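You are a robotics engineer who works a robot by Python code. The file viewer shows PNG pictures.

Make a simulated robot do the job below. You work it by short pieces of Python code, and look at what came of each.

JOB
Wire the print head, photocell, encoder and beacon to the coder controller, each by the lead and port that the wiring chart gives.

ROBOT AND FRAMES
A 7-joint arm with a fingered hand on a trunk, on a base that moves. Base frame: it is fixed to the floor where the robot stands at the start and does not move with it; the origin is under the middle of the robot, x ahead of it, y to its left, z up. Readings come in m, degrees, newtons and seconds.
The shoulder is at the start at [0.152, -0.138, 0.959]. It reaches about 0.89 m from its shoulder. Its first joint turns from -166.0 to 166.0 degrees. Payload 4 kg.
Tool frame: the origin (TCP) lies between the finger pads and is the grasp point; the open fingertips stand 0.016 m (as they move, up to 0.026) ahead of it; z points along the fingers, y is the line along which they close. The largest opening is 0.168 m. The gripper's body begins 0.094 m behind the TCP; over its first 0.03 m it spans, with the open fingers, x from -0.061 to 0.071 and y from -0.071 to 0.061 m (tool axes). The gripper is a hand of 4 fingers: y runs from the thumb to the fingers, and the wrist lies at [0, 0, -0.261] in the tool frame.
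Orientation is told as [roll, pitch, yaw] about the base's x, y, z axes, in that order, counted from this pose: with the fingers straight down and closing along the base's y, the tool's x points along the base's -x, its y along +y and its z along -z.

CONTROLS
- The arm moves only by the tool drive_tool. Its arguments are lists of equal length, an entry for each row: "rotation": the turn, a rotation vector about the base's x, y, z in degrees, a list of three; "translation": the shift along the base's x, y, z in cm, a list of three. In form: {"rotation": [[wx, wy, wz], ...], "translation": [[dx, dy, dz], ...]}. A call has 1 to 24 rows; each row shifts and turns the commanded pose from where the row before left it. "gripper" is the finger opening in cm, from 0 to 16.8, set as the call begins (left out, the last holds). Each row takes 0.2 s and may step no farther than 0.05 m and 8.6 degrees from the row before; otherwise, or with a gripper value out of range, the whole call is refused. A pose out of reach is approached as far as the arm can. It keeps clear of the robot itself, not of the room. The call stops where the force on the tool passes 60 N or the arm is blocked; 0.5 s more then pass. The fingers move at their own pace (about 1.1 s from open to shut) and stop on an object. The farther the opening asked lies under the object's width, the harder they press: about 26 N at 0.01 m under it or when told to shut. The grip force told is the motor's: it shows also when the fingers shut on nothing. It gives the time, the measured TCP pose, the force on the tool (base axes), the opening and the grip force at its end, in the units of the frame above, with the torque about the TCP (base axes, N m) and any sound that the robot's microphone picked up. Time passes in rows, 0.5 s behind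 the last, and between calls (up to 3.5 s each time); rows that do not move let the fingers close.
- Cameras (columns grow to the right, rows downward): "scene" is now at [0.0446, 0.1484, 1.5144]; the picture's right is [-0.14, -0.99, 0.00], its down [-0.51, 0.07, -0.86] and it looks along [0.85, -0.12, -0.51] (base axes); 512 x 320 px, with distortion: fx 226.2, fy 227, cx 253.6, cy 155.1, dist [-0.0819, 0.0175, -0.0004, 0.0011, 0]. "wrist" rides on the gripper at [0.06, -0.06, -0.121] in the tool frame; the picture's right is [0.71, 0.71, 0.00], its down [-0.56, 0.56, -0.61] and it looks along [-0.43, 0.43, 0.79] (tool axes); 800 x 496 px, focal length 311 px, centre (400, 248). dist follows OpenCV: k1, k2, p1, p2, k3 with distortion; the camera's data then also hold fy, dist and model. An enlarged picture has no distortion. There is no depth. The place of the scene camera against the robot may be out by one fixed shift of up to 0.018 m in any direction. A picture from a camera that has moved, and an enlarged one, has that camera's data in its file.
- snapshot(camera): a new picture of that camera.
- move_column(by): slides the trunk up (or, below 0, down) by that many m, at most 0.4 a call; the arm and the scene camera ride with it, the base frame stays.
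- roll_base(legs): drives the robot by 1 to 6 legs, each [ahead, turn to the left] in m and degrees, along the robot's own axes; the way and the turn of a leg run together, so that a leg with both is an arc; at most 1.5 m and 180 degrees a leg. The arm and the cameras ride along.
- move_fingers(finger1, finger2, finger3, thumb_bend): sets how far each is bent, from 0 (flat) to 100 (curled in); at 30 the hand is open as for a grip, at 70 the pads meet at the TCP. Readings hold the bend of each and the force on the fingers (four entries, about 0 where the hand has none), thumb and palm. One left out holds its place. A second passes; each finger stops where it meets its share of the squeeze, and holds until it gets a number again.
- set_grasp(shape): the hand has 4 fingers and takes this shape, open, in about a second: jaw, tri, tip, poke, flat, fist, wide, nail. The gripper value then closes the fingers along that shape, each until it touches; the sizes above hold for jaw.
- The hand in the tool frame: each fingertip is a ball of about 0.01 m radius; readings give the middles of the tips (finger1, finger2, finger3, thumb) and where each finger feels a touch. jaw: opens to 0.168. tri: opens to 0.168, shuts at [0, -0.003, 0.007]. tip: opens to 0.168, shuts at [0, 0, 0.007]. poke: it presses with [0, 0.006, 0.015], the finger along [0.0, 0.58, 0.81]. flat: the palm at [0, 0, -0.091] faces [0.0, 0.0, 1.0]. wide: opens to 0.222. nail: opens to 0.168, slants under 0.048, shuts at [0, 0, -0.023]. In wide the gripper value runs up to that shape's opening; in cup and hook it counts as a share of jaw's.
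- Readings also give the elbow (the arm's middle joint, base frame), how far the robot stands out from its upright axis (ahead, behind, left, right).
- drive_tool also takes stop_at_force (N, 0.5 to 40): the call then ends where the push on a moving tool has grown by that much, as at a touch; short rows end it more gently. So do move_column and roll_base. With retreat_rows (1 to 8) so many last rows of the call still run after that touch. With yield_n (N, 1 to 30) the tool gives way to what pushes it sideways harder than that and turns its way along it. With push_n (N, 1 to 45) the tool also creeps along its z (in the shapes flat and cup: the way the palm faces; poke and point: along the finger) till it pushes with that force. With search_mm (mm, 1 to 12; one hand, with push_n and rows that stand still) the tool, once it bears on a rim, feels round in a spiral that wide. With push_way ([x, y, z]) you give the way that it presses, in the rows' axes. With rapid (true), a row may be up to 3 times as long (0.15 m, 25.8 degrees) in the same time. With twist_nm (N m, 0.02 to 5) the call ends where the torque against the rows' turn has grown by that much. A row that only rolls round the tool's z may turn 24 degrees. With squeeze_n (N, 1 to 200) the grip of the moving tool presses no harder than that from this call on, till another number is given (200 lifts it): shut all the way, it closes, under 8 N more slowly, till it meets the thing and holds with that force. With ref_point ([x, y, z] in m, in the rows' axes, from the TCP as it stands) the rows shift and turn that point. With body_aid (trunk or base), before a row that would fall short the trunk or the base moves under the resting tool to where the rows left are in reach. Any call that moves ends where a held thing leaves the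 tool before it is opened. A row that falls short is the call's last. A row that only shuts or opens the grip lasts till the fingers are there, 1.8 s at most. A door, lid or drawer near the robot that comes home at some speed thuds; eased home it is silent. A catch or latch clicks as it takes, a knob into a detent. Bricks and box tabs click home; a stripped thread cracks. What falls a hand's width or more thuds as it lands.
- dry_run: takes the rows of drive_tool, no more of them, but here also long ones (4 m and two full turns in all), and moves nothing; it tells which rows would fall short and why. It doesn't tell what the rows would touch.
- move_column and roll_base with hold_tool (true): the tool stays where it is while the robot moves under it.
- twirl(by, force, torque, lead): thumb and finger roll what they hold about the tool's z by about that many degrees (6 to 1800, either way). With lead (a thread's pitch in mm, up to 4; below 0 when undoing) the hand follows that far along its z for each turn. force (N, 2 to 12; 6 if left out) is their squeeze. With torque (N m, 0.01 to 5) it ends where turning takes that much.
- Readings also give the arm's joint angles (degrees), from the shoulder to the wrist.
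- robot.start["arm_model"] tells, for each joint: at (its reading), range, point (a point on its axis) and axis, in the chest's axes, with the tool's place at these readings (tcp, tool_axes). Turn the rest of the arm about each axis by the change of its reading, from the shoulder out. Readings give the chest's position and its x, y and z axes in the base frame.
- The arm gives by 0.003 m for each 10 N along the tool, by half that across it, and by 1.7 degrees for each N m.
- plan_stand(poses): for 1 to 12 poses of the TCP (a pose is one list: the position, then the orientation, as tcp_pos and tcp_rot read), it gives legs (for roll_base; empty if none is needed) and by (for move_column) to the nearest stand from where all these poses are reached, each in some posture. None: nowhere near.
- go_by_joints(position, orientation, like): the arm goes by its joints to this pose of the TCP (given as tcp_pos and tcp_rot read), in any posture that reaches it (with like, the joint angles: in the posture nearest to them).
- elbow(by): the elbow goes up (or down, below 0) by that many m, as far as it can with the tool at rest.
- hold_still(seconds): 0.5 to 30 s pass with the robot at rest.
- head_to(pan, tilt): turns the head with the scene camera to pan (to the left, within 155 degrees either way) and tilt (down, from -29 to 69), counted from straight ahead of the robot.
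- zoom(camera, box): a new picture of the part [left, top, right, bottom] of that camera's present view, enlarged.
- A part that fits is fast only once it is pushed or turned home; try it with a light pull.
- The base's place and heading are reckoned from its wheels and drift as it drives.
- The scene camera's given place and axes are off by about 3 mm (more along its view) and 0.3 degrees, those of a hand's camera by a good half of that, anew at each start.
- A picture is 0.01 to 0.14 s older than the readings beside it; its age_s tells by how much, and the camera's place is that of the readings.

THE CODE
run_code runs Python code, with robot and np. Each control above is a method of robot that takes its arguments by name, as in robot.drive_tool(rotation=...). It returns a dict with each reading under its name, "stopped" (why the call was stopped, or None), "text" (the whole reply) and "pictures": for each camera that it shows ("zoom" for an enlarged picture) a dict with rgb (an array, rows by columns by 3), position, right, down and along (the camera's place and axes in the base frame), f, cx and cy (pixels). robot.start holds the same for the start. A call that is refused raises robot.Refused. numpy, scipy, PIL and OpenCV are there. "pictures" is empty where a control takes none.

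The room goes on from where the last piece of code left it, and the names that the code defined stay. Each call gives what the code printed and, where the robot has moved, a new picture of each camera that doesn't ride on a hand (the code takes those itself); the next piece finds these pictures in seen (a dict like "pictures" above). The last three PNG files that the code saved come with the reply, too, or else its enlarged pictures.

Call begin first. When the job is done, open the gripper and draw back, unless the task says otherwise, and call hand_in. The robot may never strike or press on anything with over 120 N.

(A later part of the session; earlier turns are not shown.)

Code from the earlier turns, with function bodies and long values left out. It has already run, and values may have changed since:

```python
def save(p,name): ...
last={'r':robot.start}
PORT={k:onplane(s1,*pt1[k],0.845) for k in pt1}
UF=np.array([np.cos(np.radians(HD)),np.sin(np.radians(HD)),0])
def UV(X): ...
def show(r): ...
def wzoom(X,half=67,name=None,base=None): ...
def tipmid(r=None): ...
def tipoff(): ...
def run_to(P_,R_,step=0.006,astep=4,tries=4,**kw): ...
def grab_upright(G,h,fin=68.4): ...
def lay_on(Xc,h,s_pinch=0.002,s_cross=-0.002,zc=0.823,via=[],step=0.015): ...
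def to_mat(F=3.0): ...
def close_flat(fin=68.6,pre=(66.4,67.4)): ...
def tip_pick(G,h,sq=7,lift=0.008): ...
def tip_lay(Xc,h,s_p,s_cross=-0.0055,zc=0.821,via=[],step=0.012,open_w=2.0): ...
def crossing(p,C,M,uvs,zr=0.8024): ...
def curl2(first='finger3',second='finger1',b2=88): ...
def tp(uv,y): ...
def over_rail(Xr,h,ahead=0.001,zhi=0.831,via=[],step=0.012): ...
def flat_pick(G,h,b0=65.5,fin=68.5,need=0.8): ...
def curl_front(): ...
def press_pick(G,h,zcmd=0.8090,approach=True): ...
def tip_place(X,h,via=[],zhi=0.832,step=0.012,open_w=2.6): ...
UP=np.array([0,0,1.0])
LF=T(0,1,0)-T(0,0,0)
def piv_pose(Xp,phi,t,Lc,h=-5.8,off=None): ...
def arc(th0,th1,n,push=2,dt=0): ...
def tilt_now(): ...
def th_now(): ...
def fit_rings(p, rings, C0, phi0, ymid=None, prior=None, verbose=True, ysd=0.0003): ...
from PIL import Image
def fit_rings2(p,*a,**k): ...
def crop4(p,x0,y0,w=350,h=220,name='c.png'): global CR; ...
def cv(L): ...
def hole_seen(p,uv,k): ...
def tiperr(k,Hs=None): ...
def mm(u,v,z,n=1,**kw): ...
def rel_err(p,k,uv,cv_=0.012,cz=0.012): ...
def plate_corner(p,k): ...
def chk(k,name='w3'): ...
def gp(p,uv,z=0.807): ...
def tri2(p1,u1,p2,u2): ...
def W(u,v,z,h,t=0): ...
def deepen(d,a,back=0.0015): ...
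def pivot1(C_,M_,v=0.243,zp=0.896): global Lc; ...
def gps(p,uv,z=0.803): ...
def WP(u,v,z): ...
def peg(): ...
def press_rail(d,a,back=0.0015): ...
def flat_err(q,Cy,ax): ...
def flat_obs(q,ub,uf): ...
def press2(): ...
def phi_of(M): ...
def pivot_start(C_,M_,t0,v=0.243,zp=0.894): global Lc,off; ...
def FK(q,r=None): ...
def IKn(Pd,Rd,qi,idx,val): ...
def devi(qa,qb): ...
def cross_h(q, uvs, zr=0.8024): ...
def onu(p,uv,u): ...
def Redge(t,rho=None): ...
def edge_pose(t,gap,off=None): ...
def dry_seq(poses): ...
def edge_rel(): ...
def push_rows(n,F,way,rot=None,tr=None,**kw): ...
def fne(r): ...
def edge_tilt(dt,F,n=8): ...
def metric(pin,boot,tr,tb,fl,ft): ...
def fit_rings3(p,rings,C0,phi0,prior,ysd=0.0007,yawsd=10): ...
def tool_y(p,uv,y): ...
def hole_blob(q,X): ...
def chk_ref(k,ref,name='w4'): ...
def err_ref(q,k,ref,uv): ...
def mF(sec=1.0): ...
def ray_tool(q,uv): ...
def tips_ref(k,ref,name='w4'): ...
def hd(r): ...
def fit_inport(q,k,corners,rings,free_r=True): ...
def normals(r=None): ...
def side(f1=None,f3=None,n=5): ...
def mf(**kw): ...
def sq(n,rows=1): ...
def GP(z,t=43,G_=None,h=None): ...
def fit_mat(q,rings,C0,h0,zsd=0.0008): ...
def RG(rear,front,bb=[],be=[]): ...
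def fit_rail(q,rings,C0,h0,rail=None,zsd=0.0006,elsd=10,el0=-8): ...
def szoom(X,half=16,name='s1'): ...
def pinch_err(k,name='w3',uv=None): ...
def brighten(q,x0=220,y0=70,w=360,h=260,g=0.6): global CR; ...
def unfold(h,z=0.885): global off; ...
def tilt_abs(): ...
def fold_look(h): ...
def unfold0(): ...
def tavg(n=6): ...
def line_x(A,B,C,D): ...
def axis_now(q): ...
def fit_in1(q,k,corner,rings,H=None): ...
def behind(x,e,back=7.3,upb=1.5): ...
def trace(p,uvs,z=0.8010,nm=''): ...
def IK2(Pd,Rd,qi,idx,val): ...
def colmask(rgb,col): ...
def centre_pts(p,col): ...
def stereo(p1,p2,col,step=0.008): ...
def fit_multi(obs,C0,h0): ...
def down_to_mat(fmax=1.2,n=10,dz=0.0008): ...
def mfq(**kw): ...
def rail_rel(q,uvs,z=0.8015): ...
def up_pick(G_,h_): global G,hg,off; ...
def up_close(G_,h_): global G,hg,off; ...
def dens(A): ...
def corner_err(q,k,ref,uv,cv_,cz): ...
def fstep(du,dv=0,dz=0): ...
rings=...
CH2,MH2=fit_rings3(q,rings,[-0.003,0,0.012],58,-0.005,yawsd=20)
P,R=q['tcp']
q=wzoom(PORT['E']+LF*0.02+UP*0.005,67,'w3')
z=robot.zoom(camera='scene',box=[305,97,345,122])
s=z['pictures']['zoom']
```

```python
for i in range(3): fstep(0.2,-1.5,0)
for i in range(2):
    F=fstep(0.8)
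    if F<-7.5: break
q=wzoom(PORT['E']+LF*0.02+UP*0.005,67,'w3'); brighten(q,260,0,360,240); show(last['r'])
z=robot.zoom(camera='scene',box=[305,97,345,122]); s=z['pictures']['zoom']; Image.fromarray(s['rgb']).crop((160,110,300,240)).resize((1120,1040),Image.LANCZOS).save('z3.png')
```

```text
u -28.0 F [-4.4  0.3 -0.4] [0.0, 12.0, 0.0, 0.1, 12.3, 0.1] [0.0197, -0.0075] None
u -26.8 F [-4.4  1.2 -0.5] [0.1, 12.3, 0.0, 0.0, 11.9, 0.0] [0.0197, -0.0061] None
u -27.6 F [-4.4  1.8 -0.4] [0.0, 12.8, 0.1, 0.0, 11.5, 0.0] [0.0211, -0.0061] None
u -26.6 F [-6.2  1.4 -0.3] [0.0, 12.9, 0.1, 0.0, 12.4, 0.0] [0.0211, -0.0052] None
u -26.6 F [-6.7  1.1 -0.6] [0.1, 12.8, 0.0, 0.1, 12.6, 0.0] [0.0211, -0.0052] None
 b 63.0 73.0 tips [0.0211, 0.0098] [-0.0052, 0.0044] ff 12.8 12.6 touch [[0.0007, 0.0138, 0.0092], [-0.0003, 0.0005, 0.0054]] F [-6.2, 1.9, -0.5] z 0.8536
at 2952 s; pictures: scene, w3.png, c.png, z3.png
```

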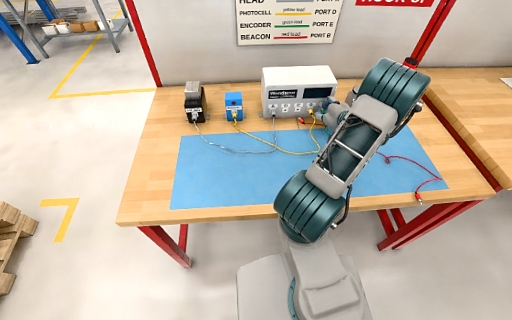

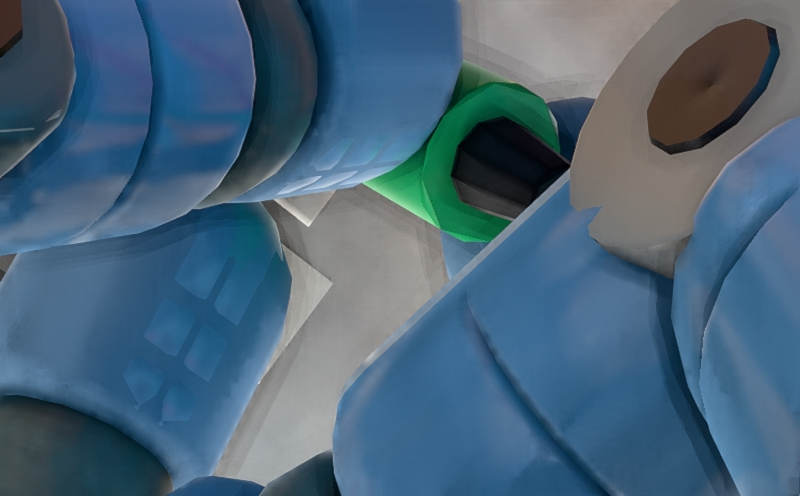

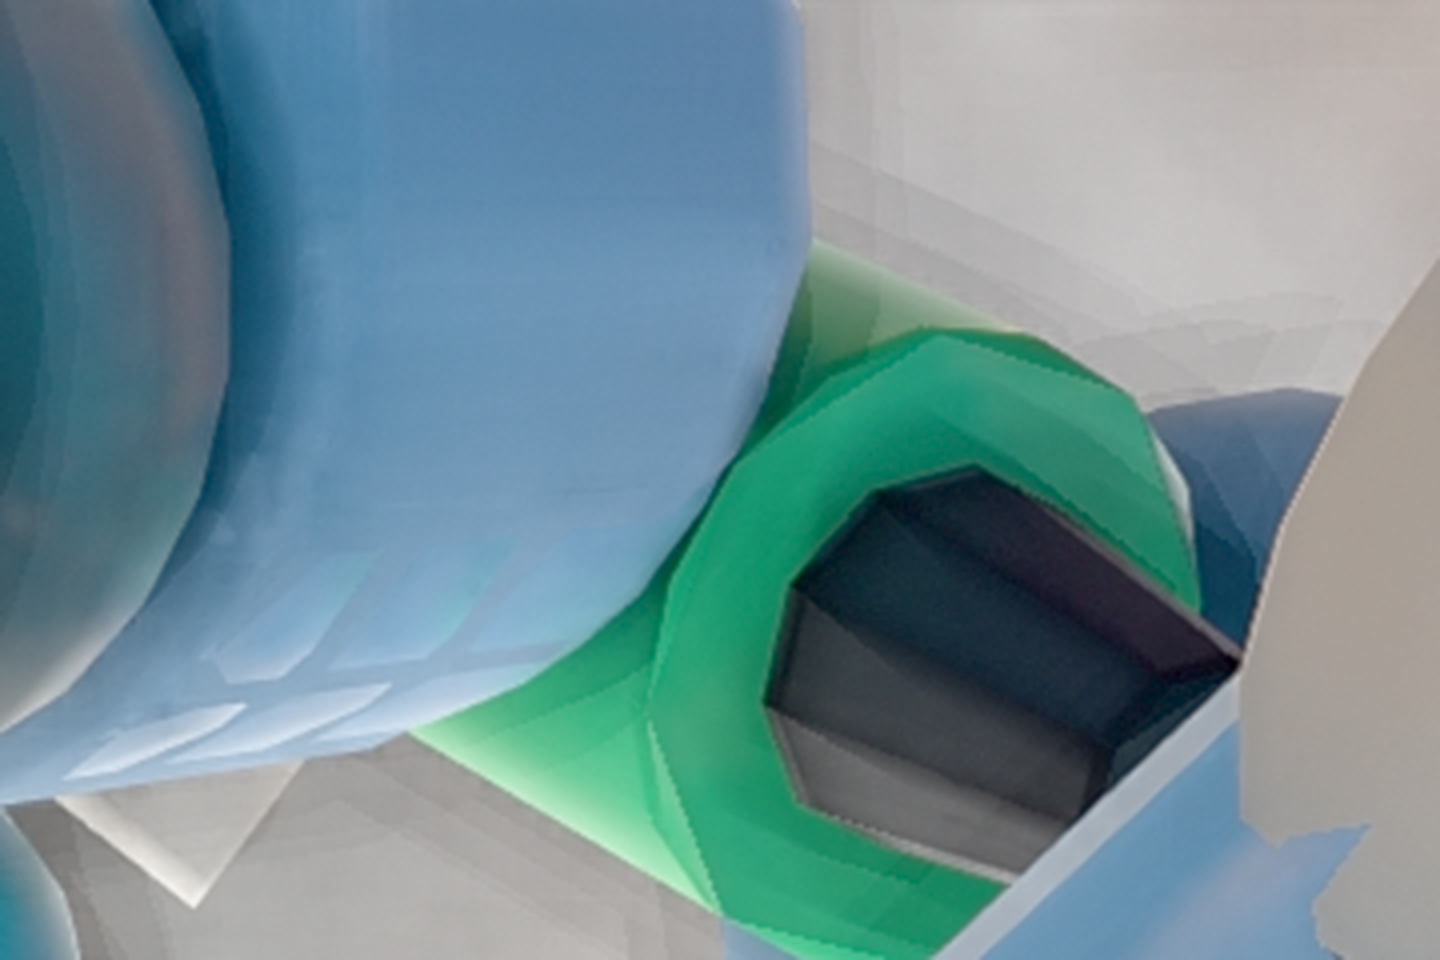

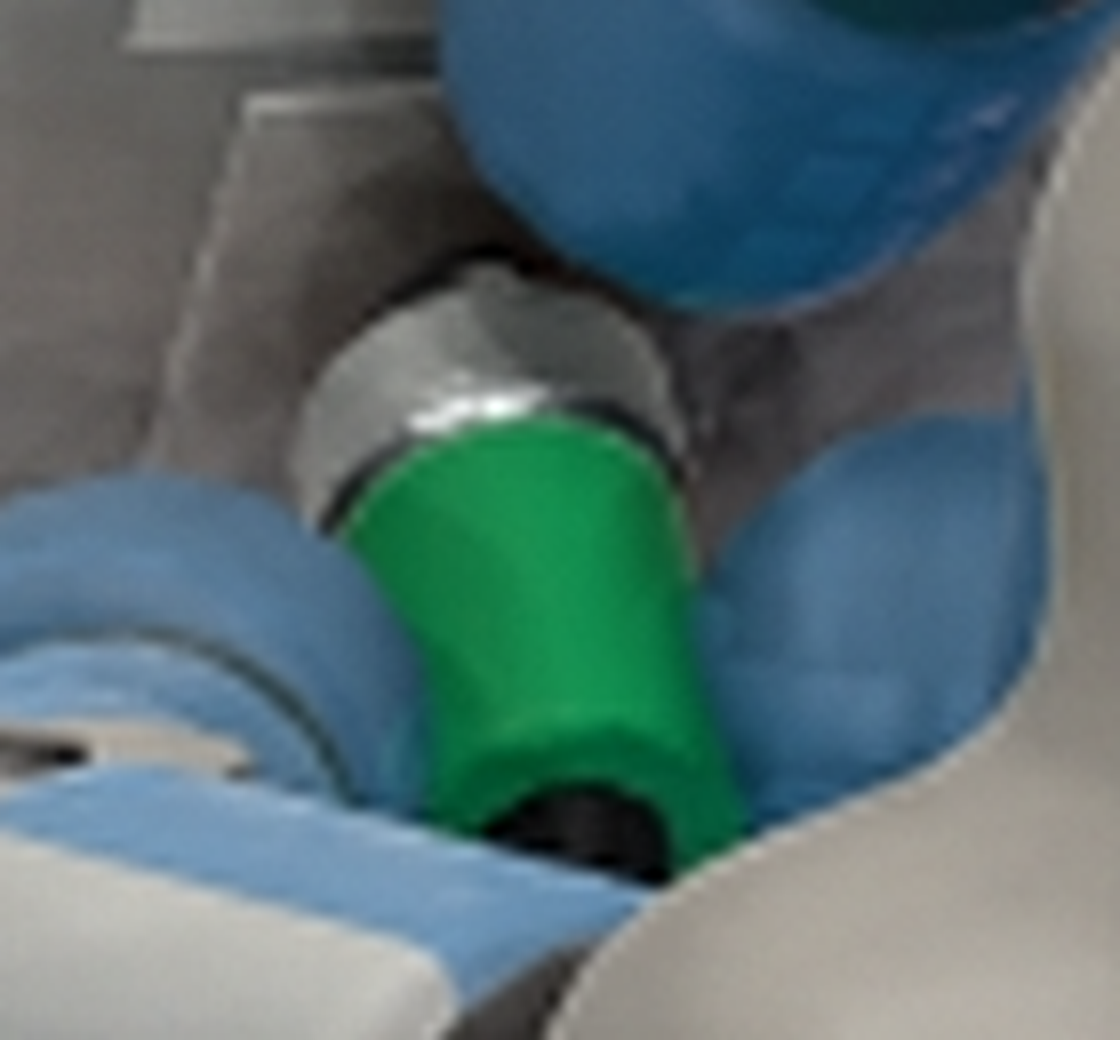

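```python
fstep(-1.2); fstep(0,-1.3,0); fstep(0,-1.3,0)
for i in range(3):
    F=fstep(1.0)
    if F<-7.5 or last['r']['finger forces'][2]>0.5: break
q=wzoom(PORT['E']+LF*0.02+UP*0.005,67,'w3'); show(last['r'])
z=robot.zoom(camera='scene',box=[305,97,345,122]); s=z['pictures']['zoom']; Image.fromarray(s['rgb']).crop((160,110,300,240)).resize((1120,1040),Image.LANCZOS).save('z3.png')
```

```text
u -26.9 F [-5.5  0.9 -0.9] [0.1, 12.8, 0.0, 0.0, 12.3, 0.1] [0.0211, -0.0052] None
u -27.7 F [-3.8  2.3 -0.9] [0.0, 13.0, 0.0, 0.1, 11.0, 0.0] [0.0211, -0.0052] None
u -26.9 F [-3.4  3.1 -0.7] [0.1, 13.3, 0.0, 0.0, 10.4, 0.0] [0.0211, -0.0052] None
u -25.1 F [-6.2  2.4 -0.5] [0.1, 13.4, 0.0, 0.0, 11.0, 0.0] [0.0213, -0.0052] None
u -24.3 F [-7.1  2.9 -0.4] [0.0, 14.1, 0.0, 0.1, 11.4, 0.1] [0.0223, -0.0052] None
u -25.1 F [-8.8  2.4 -0.5] [0.0, 13.9, 0.0, 0.0, 11.9, 0.1] [0.0223, -0.004] None
 b 63.0 73.0 tips [0.0223, 0.0115] [-0.004, 0.0042] ff 13.9 11.9 touch [[-0.0008, 0.0154, 0.0096], [0.0008, 0.0022, 0.0054]] F [-7.7, 3.3, -0.8] z 0.8546
at 2958 s; pictures: scene, w3.png, z3.png
```

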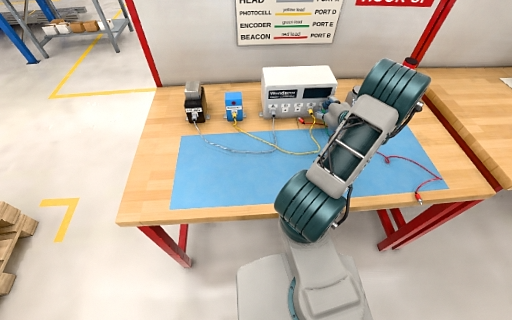

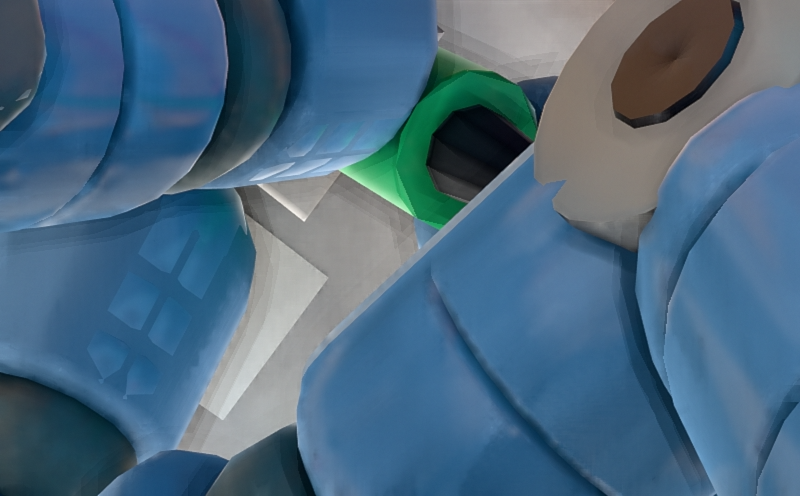

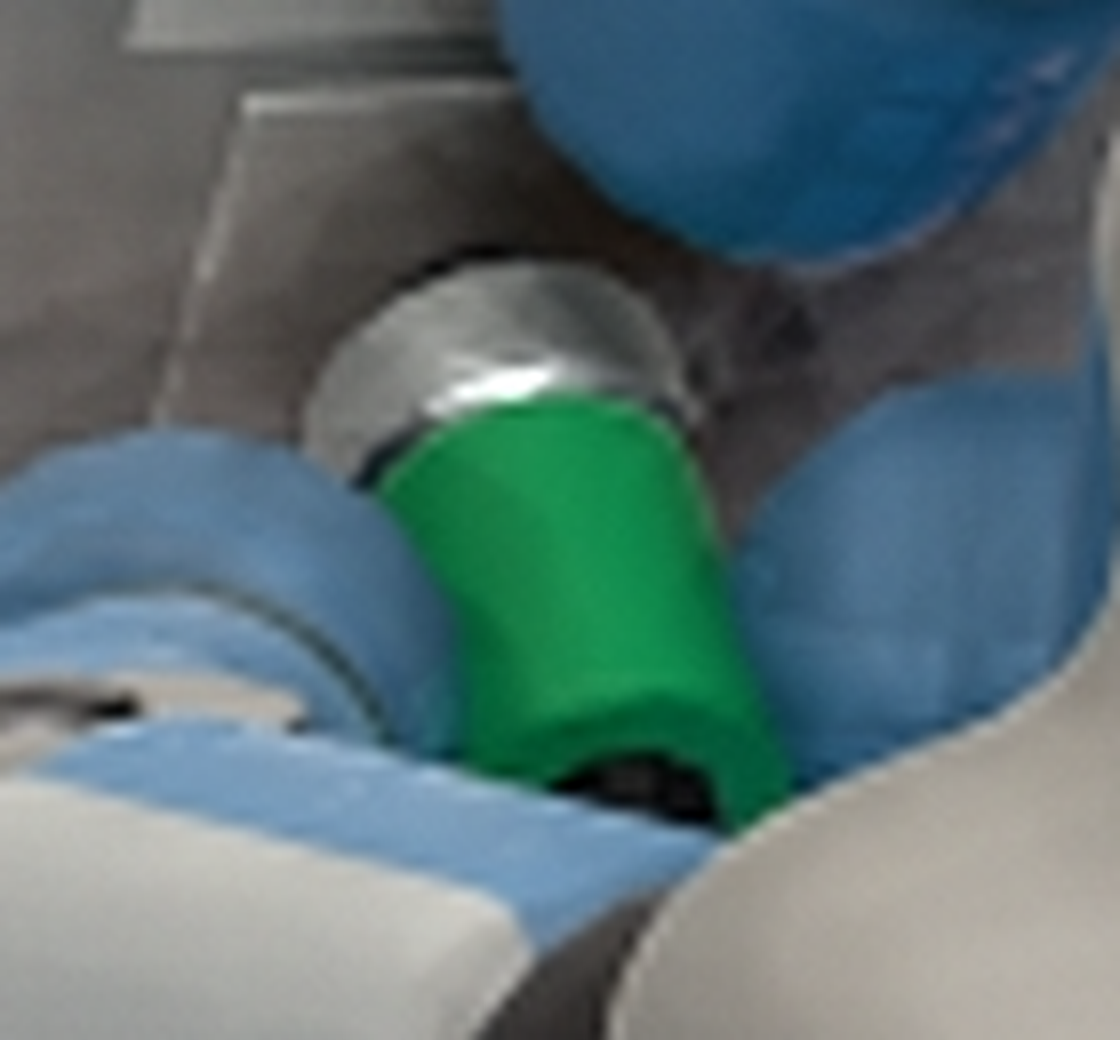

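```python
fstep(-1.0,1.0,0.3); fstep(-0.8,1.0,0)
q=wzoom(PORT['E']+LF*0.02+UP*0.005,67,'w3'); brighten(q,260,20,360,240); show(last['r'])
```

```text
u -25.2 F [-6.4  0.6 -0.8] [0.0, 13.0, 0.1, 0.0, 12.4, 0.0] [0.0223, -0.004] None
u -25.1 F [-3.9 -0.9 -0.9] [0.1, 12.0, 0.0, 0.0, 13.1, 0.1] [0.0223, -0.004] None
 b 63.0 73.0 tips [0.0223, 0.0115] [-0.004, 0.0042] ff 12.0 13.1 touch [[-0.0006, 0.0146, 0.0088], [-0.0002, 0.0022, 0.0051]] F [-4.3, 0.3, -1.3] z 0.8557
at 2960 s; pictures: scene, w3.png, c.png
```

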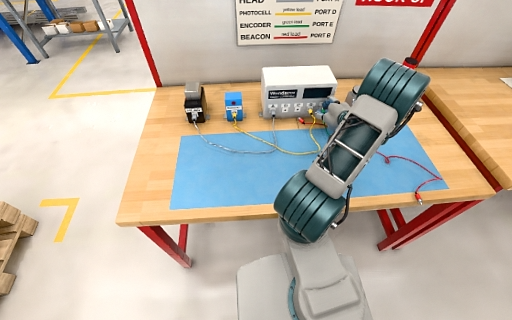

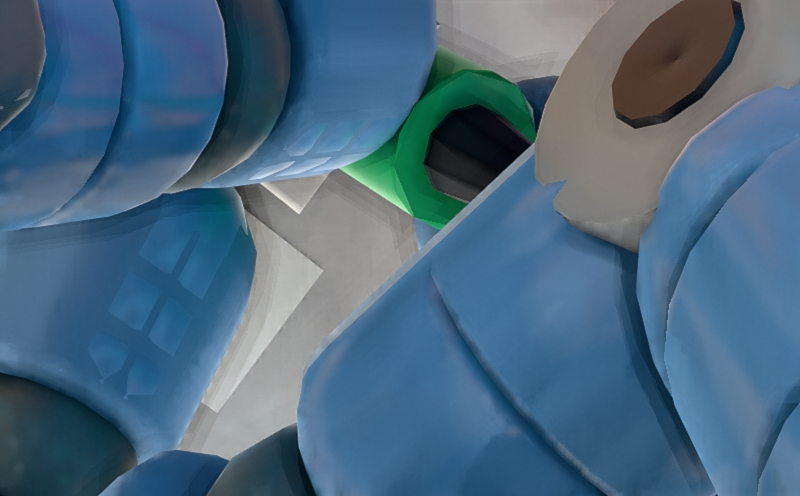

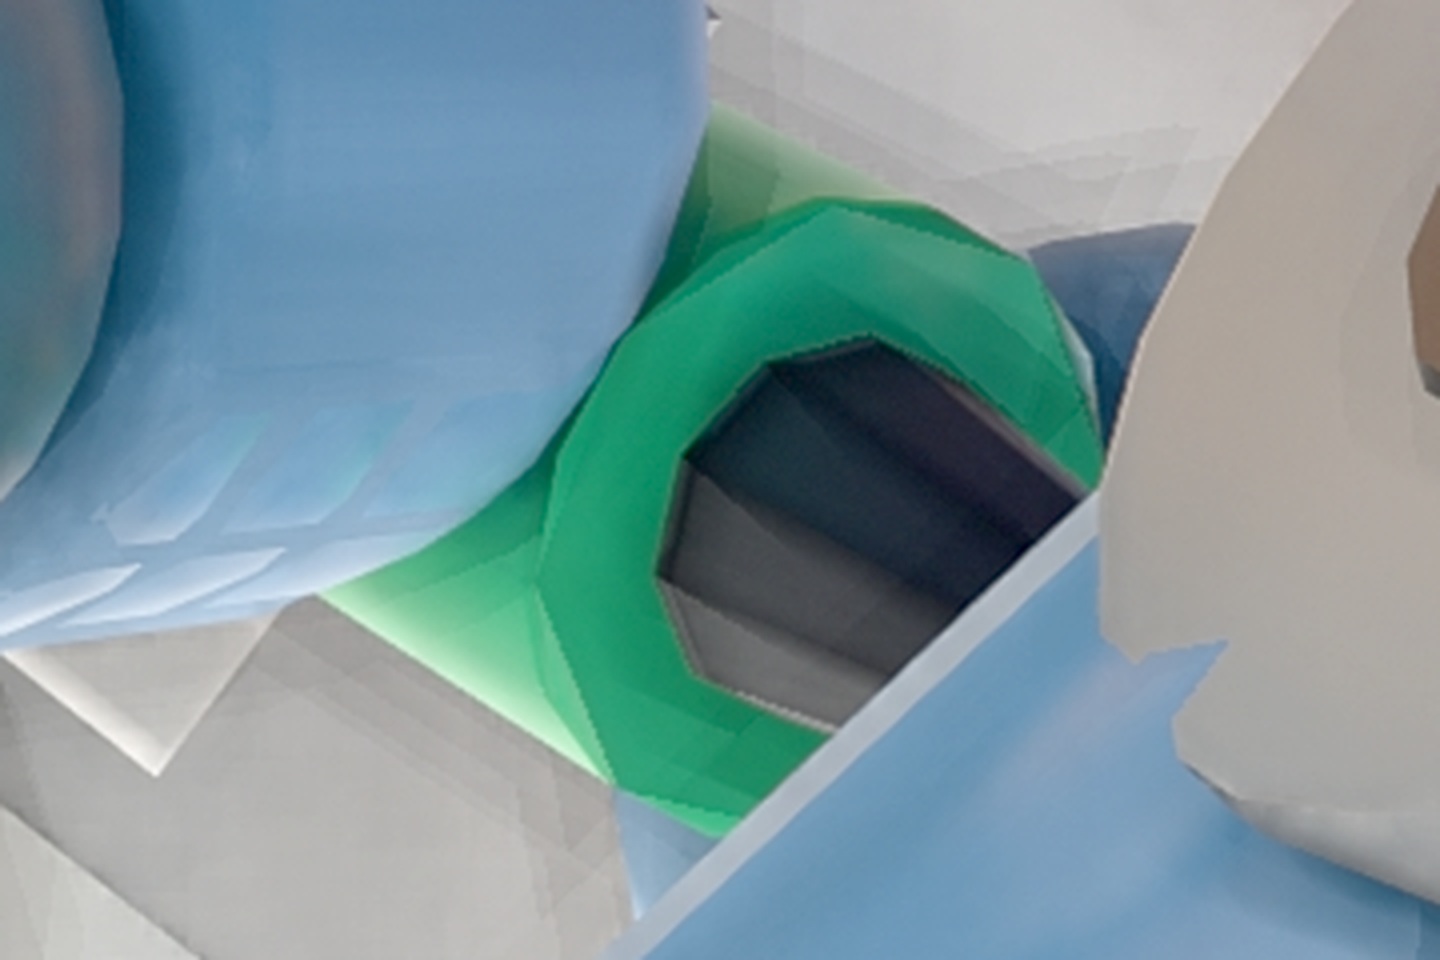

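```python
rings=RG(cv([(825,198),(925,203),(1028,255),(1090,365),(730,245),(625,335),(560,450),(538,585),(555,690),(615,785),(715,837)]),cv([(320,595),(712,103)]),cv([(868,334),(770,362),(682,458),(657,578),(695,678)]),[])
x=fit_in1(q,'E',(299.3,214),rings)
fstep(-1.2,-0.4,-0.5)
mfq(finger2=61,thumb_bend=69.5)
last['r']=robot.hold_still(seconds=1.0); show(last['r'])
q=wzoom(PORT['E']+LF*0.02+UP*0.005,67,'w3')
z=robot.zoom(camera='scene',box=[305,97,345,122]); s=z['pictures']['zoom']; Image.fromarray(s['rgb']).crop((160,110,300,240)).resize((1120,1040),Image.LANCZOS).save('z3.png')
```

```text
depth -1.8 yaw -0.7 pitch -2.9 rms 4.4 tips s 4.1 lat 2.9 up -1.1
u -25.4 F [-1.1 -0.3 -0.7] [0.0, 11.7, 0.0, 0.1, 12.3, 0.0] [0.0223, -0.004] None
 b 60.0 69.0 tips [0.0299, 0.0083] [-0.0126, 0.0063] ff 0.1 0.0 touch [] F [-0.6, 0.7, -0.7] z 0.8556
 b 61.0 69.0 tips [0.0281, 0.0067] [-0.0126, 0.0063] ff 0.1 0.0 touch [] F [0.0, -0.3, 0.5] z 0.8556
at 2963 s; pictures: scene, w3.png, z3.png
```

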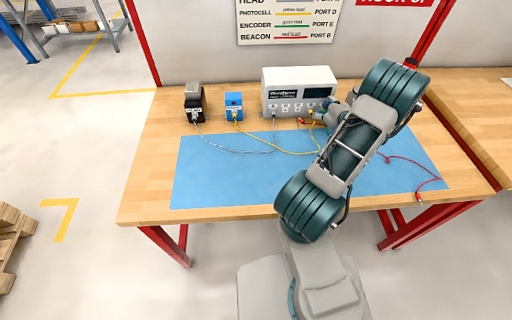

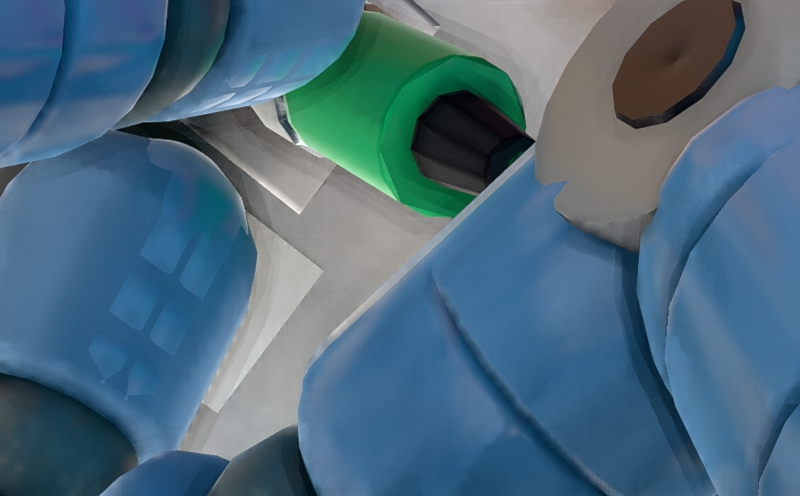

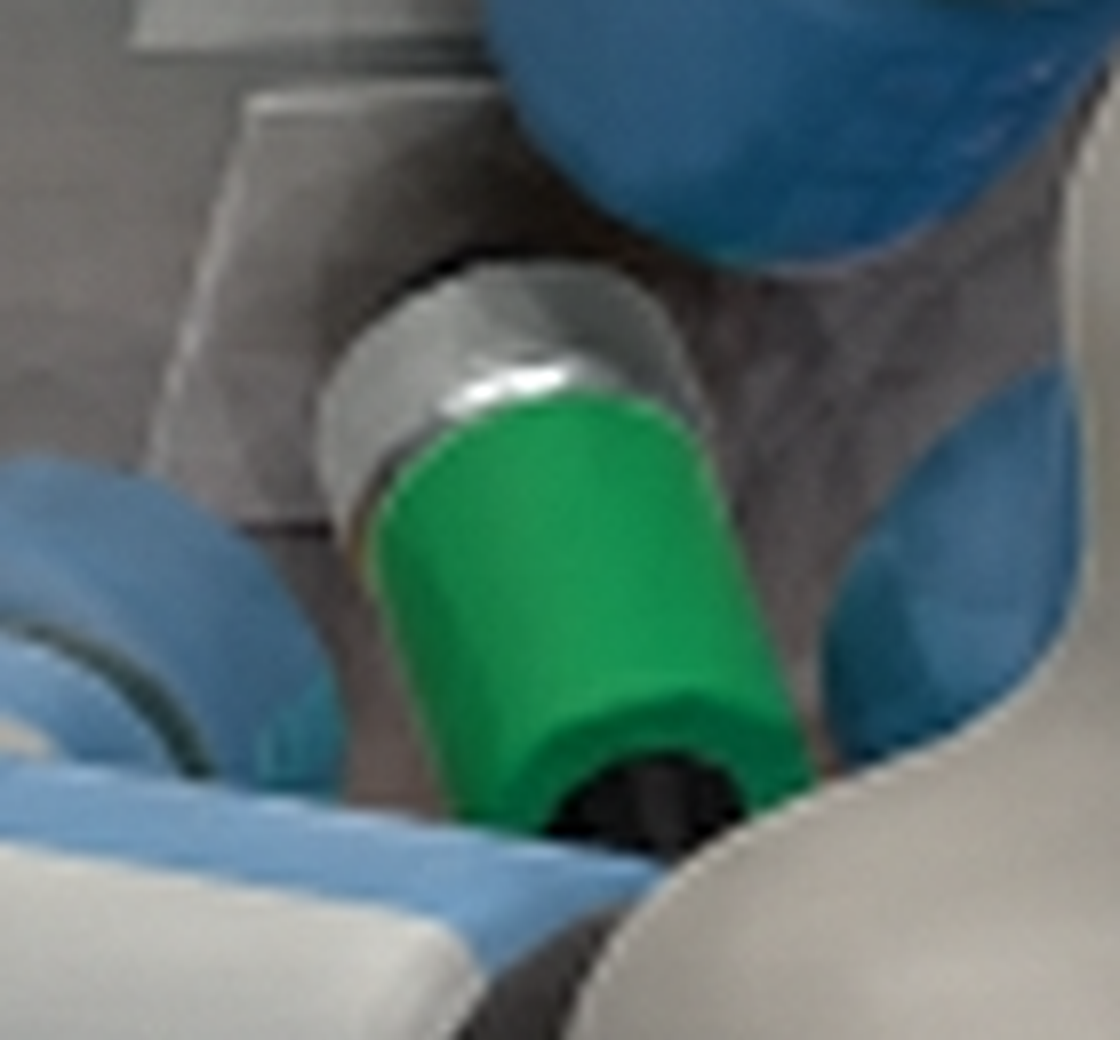

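```python
mfq(thumb_bend=64)
mm(-4,4,0,2); mfq(finger2=63.5)
mm(-10,4,0,3); last['r']=robot.hold_still(seconds=0.5); show(last['r']); print(UV(tipmid()))
q=wzoom(PORT['E']+LF*0.012-UF*0.01,67,'w3')
z=robot.zoom(camera='scene',box=[305,97,345,122]); save(z['pictures']['zoom'],'z2.png')
```

```text
b 61.0 64.0 tips [0.0281, 0.0067] [-0.0218, 0.0072] ff 0.0 0.0 touch [] F [0.2, 0.3, -0.8] z 0.8556
F uvz [-0.6  0.   0.1] gf 0.0 ff [0.0, 0.0, 0.0, 0.0, 0.1, 0.1] None []
 b 63.0 64.0 tips [0.0245, 0.0069] [-0.0218, 0.0072] ff 0.0 0.1 touch [] F [0.2, -0.9, -0.6] z 0.8554
F uvz [-0.1  0.2 -0.6] gf 0.0 ff [0.0, 0.0, 0.0, 0.1, 0.1, 0.0] None []
 b 63.0 64.0 tips [0.0245, 0.0069] [-0.0218, 0.0072] ff 0.1 0.1 touch [] F [-0.1, -0.6, 0.2] z 0.8562
[-0.03866259 -0.10037625  0.85220664]
at 2967 s; pictures: scene, w3.png, z2.png
```

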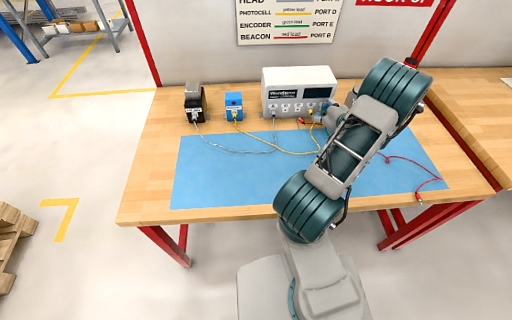

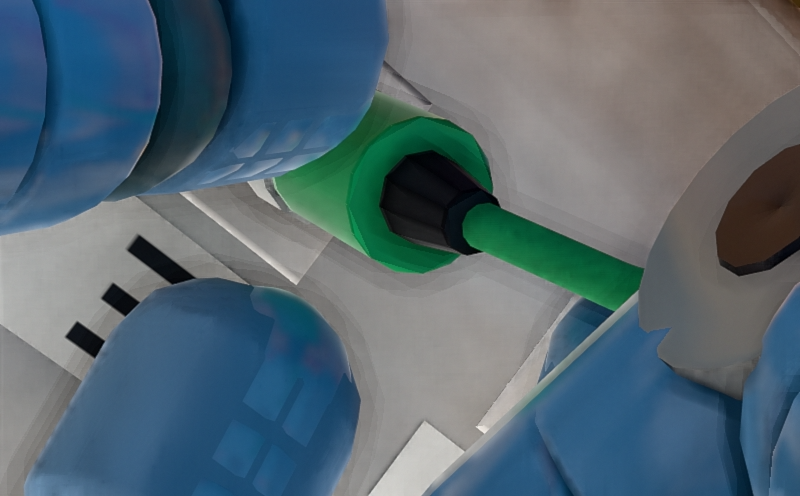

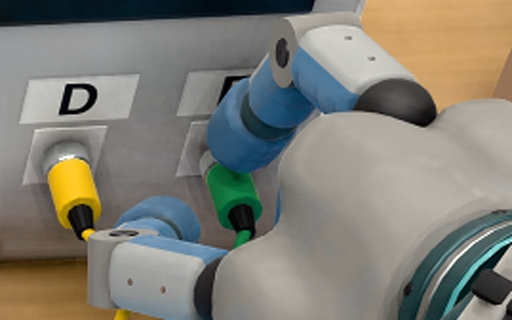

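```python
rings=RG([(420,116),(452,122),(477,140),(491,170),(392,126),(365,150),(350,185),(350,225),(368,258),(395,271),(425,273),(452,261)],[(274,180),(283,200),(297,215),(378,93)],[(432,150),(407,155),(386,177),(380,207),(391,231)],[(500,205),(494,195),(478,189),(458,195),(445,212),(446,240),(462,255)])
x=fit_in1(q,'E',(296,284),rings)
e=pinch_err('E','w3',uv=(296,284))
P,R=q['tcp']; Hs=hole_seen(q,(296,284),'E')-LF*0.012-UP*0.012
e0=(UV(P+R@np.array([0,0,0.0066]))-UV(Hs))*1e3; print('closed-tip centre',e0.round(1))
```

```text
depth 3.6 yaw -2.6 pitch -1.8 rms 1.3 tips s -15.0 lat 2.0 up -0.4
corner [296 284] touch [-38.3   3.8   0.8] tips [-38.3   3.8   0.8]
closed-tip centre [-38.5   2.4   1.2]
at 2967 s; pictures: none, as the robot has not moved
```

```python
tg=behind(x,e,upb=1.0); d=tg-e0; mm(d[0],d[1]-0.4,d[2],2)
sq(18); mfq(finger2=70.5,thumb_bend=70.3); normals()
q=wzoom(PORT['E']+LF*0.012-UF*0.01,67,'w3')
z=robot.zoom(camera='scene',box=[305,97,345,122]); save(z['pictures']['zoom'],'z2.png')
```

```text
target [-40.7   1.9   2.2]
F uvz [0.9 0.1 0. ] gf 0.1 ff [0.1, 0.1, 0.0, 0.0, 0.0, 0.1] None []
 b 67.0 70.0 tips [0.0141, 0.0077] [-0.0091, 0.0075] ff 0.4 2.3 touch [[0.0011, 0.0045, 0.0081], [-0.0023, -0.0034, 0.011]] F [-2.2, 0.0, -0.1] z 0.8559
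 f 1 contact from tip centre uvz [ 0.6 -9.6 -0.6]
 f 3 contact from tip centre uvz [4.2 6.  0.5]
at 2969 s; pictures: scene, w3.png, z2.png
```

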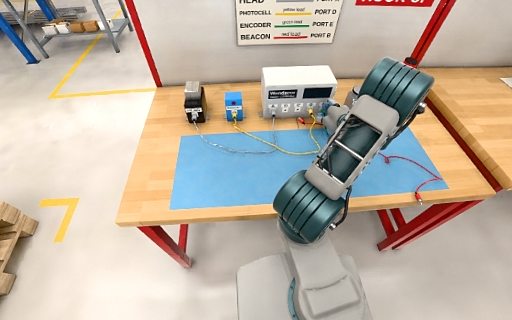

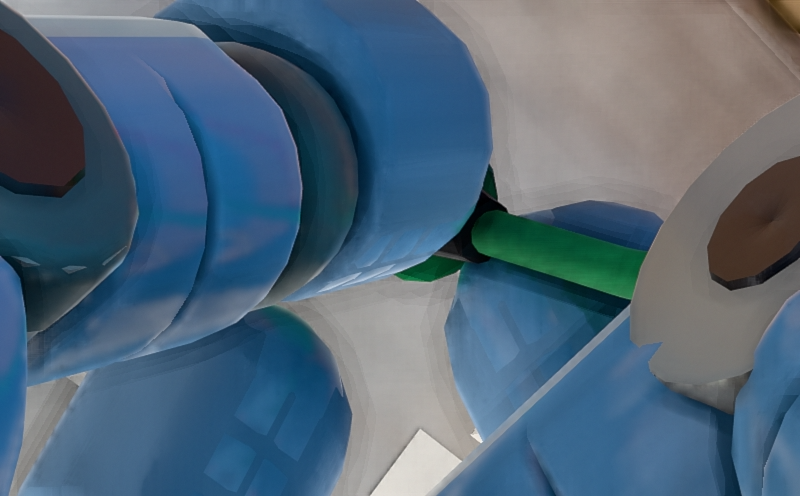

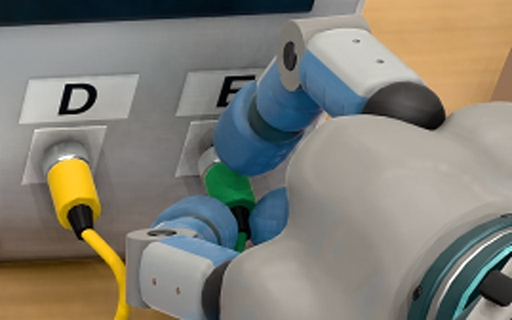

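```python
mm(-0.8,1.0,0,1)
sq(40); mfq(finger2=70.5,thumb_bend=70.3); mfq(finger2=70.5,thumb_bend=70.3); normals()
z=robot.zoom(camera='scene',box=[305,97,345,122]); save(z['pictures']['zoom'],'z2.png')
```

```text
F uvz [-0.2 -0.6  0.2] gf 2.9 ff [0.0, 1.5, 0.1, 0.0, 4.6, 0.0] None []
 b 67.0 70.0 tips [0.0138, 0.0091] [-0.0067, 0.0091] ff 1.6 4.5 touch [[0.0013, 0.0054, 0.0093], [0.0006, -0.0002, 0.0115]] F [-2.9, 0.3, 0.7] z 0.8558
 b 70.0 70.0 tips [0.0105, 0.006] [-0.0021, 0.0059] ff 0.0 5.8 touch [[-0.0016, 0.0007, 0.0115]] F [-1.9, -2.2, 0.2] z 0.8574
 f 3 contact from tip centre uvz [ 5.2  3.1 -2. ]
at 2975 s; pictures: scene, z2.png
```

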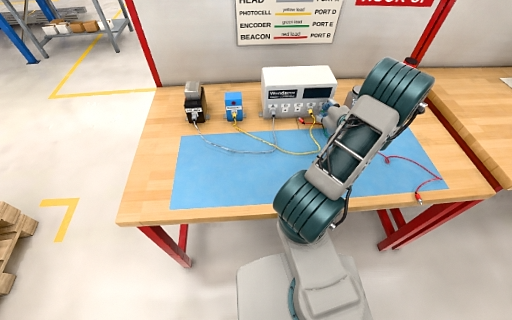

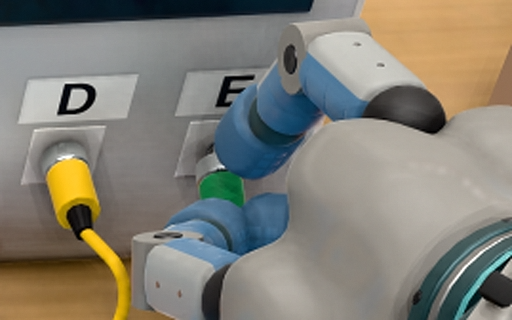

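```python
q=wzoom(PORT['E']+LF*0.012-UF*0.01,80,'w1')
mfq(finger2=64,thumb_bend=64)
last['r']=robot.hold_still(seconds=0.6)
q=wzoom(PORT['E']+LF*0.012-UF*0.01,67,'w3')
z=robot.zoom(camera='scene',box=[305,97,345,122]); save(z['pictures']['zoom'],'z2.png')
```

```text
b 64.0 64.0 tips [0.0216, 0.0067] [-0.0218, 0.0075] ff 0.0 0.0 touch [] F [-0.4, -0.7, -0.2] z 0.8556
at 2977 s; pictures: scene, w1.png, w3.png, z2.png
```

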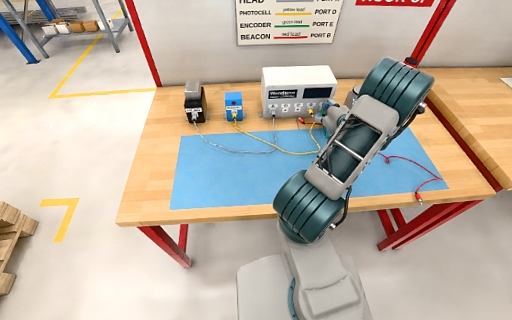

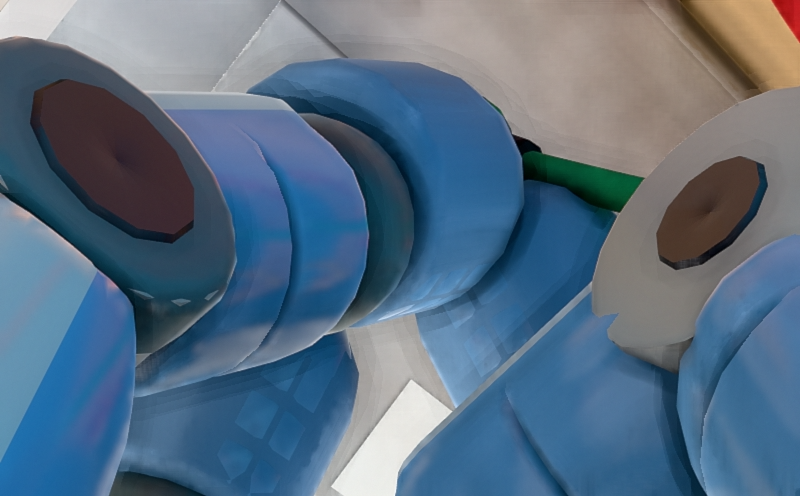

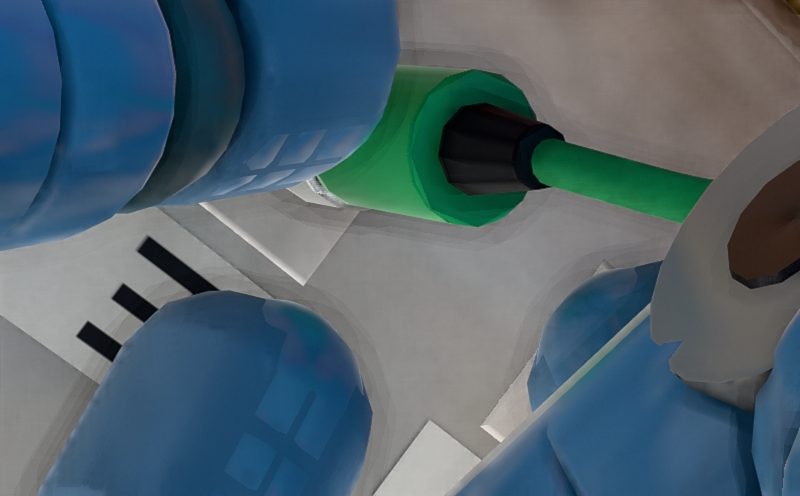

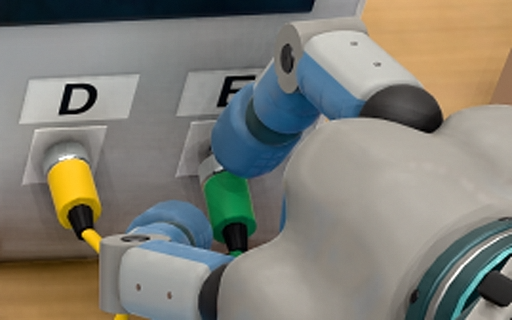

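```python
rings=RG([(474,69),(502,75),(525,93),(536,116),(445,80),(420,107),(410,145),(415,185),(433,213),(455,225),(480,226),(505,217),(524,196)],[(317,176),(328,192),(345,204),(398,65)],[(483,103),(460,108),(443,127),(439,157),(448,182),(468,194)],[(564,135),(548,123),(528,127),(515,147),(516,173),(532,190)])
x=fit_in1(q,'E',(304,286),rings)
P,R=q['tcp']; Hs=hole_seen(q,(304,286),'E')-LF*0.012-UP*0.012
e0=(UV(P+R@np.array([0,0,0.0066]))-UV(Hs))*1e3; print('closed-tip centre',e0.round(1))
```

```text
depth 0.5 yaw -2.1 pitch 7.7 rms 2.1 tips s -15.9 lat -0.4 up 7.7
closed-tip centre [-43.6   1.2   2.2]
at 2977 s; pictures: none, as the robot has not moved
```

```python
d=np.array([-32.5,1.5,-4.0])-e0; mm(d[0]*0.4,d[1],d[2],3); mm(d[0]*0.6,0,0,3)
mfq(finger2=65,thumb_bend=65.3)
q=wzoom(PORT['E']+LF*0.012-UF*0.01,67,'w3')
z=robot.zoom(camera='scene',box=[305,97,345,122]); save(z['pictures']['zoom'],'z2.png')
```

```text
F uvz [-0.1 -0.4  0.2] gf 0.0 ff [0.0, 0.1, 0.0, 0.0, 0.1, 0.0] None []
F uvz [-0.1 -0.   0. ] gf 0.0 ff [0.0, 0.1, 0.0, 0.0, 0.1, 0.0] None []
 b 65.0 65.0 tips [0.0198, 0.0069] [-0.0202, 0.0077] ff 0.0 0.0 touch [] F [1.1, 0.7, -0.8] z 0.8476
at 2979 s; pictures: scene, w3.png, z2.png
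```

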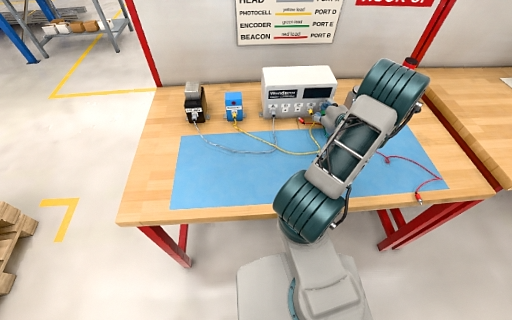

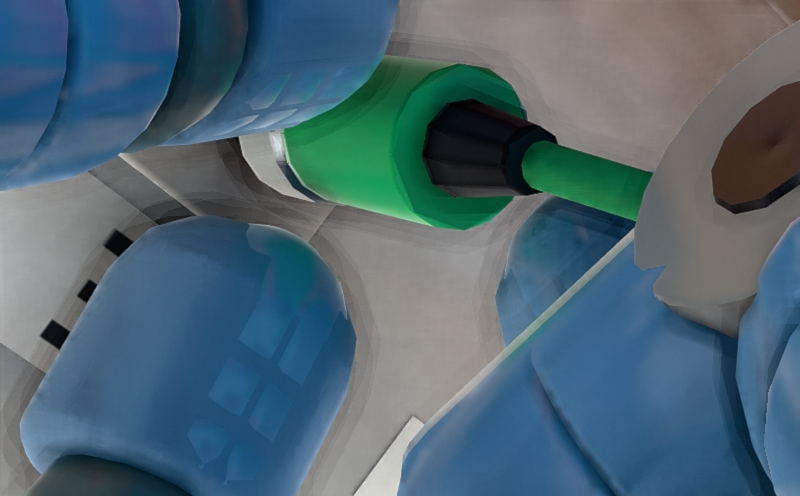

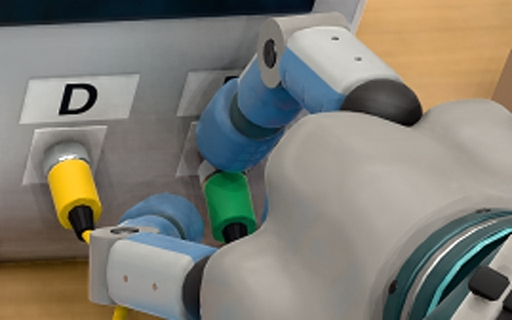

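```python
rings=RG([(462,64),(492,69),(514,87),(526,112),(432,74),(405,100),(392,140),(397,183),(414,213),(437,227),(467,230),(495,218),(513,197)],[(284,130),(289,160),(303,185),(325,200),(385,55)],[(472,99),(448,103),(429,123),(423,155),(432,183),(454,197)],[(558,142),(548,130),(522,125),(505,148),(505,180),(522,195)])
Ct,Mt=fit_rings3(q,rings,[-0.003,0,0.013],50,-0.006,ysd=0.003,yawsd=20)
Ct,Mt=fit_rings3(q,rings,[-0.003,0,0.013],50,-0.006,ysd=0.0007,yawsd=20)
x=fit_in1(q,'E',None,rings,H=Hs)
```

```text
rms 1.3 [-0.1  0.1 -0.3 -0.5] C [-0.0045 -0.0012  0.0127] pitch 49.8 yaw -6.0 pinch s -7.0 off 0.2 pin [-0.0219 -0.004   0.0333]
rms 1.3 [-0.3  0.1 -0.3 -0.5] C [-0.0046 -0.0012  0.0128] pitch 49.8 yaw -6.0 pinch s -7.1 off 0.2 pin [-0.0219 -0.004   0.0333]
depth 3.1 yaw -1.3 pitch 7.9 rms 2.5 tips s -7.8 lat -0.3 up 0.4
at 2979 s; pictures: none, as the robot has not moved
```

```python
mm(0.8,-0.5,0,1)
mfq(finger2=66.5,thumb_bend=66.8)
sq(9); mfq(finger2=72,thumb_bend=68.3); tavg(3)
fstep(0.8,-0.5,1.5); fstep(0.6,-0.3,1.5); fstep(0.5,0,1.2)
q=wzoom(PORT['E']+LF*0.02+UP*0.005,67,'w3'); show(last['r'])
z=robot.zoom(camera='scene',box=[305,97,345,122]); s=z['pictures']['zoom']; Image.fromarray(s['rgb']).crop((160,110,300,240)).resize((1120,1040),Image.LANCZOS).save('z3.png')
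```

```text
F uvz [-0.5 -0.1 -0.2] gf 0.1 ff [0.0, 0.0, 0.0, 0.0, 0.0, 0.0] None []
 b 66.0 66.0 tips [0.0184, 0.0073] [-0.0185, 0.0062] ff 0.0 0.0 touch [] F [0.1, -0.4, -0.3] z 0.85
 b 66.0 68.0 tips [0.0162, 0.0077] [-0.0132, 0.0064] ff 2.2 2.7 touch [[0.0004, 0.0091, 0.0067], [-0.0011, -0.0063, 0.0067]] F [-0.3, 0.2, 0.0] z 0.8501
touch [[-0.1, 8.3, 7.2], [-0.7, -5.9, 6.7]] tips [[1.1, 16.2, 7.7], [-0.2, -13.6, 5.6]] off [ 1.3 -0.2] [0.0, 2.3, 0.1, 0.0, 2.5, 0.1]
u -30.9 F [-0.  -0.1 -0.2] [0.0, 2.3, 0.1, 0.1, 2.4, 0.1] [0.0162, -0.0136] None
u -30.1 F [-1.5 -0.1 -0.7] [0.0, 2.5, 0.0, 0.0, 2.4, 0.0] [0.0162, -0.0129] None
u -27.7 F [-1.5 -0.3 -0.2] [0.0, 2.1, 0.1, 0.0, 2.5, 0.1] [0.0162, -0.0129] None
 b 66.0 68.0 tips [0.0162, 0.0077] [-0.0129, 0.0064] ff 2.1 2.5 touch [[-0.0002, 0.0086, 0.0073], [-0.0005, -0.0068, 0.0076]] F [-1.0, -0.2, -0.2] z 0.8529
at 2986 s; pictures: scene, w3.png, z3.png
```

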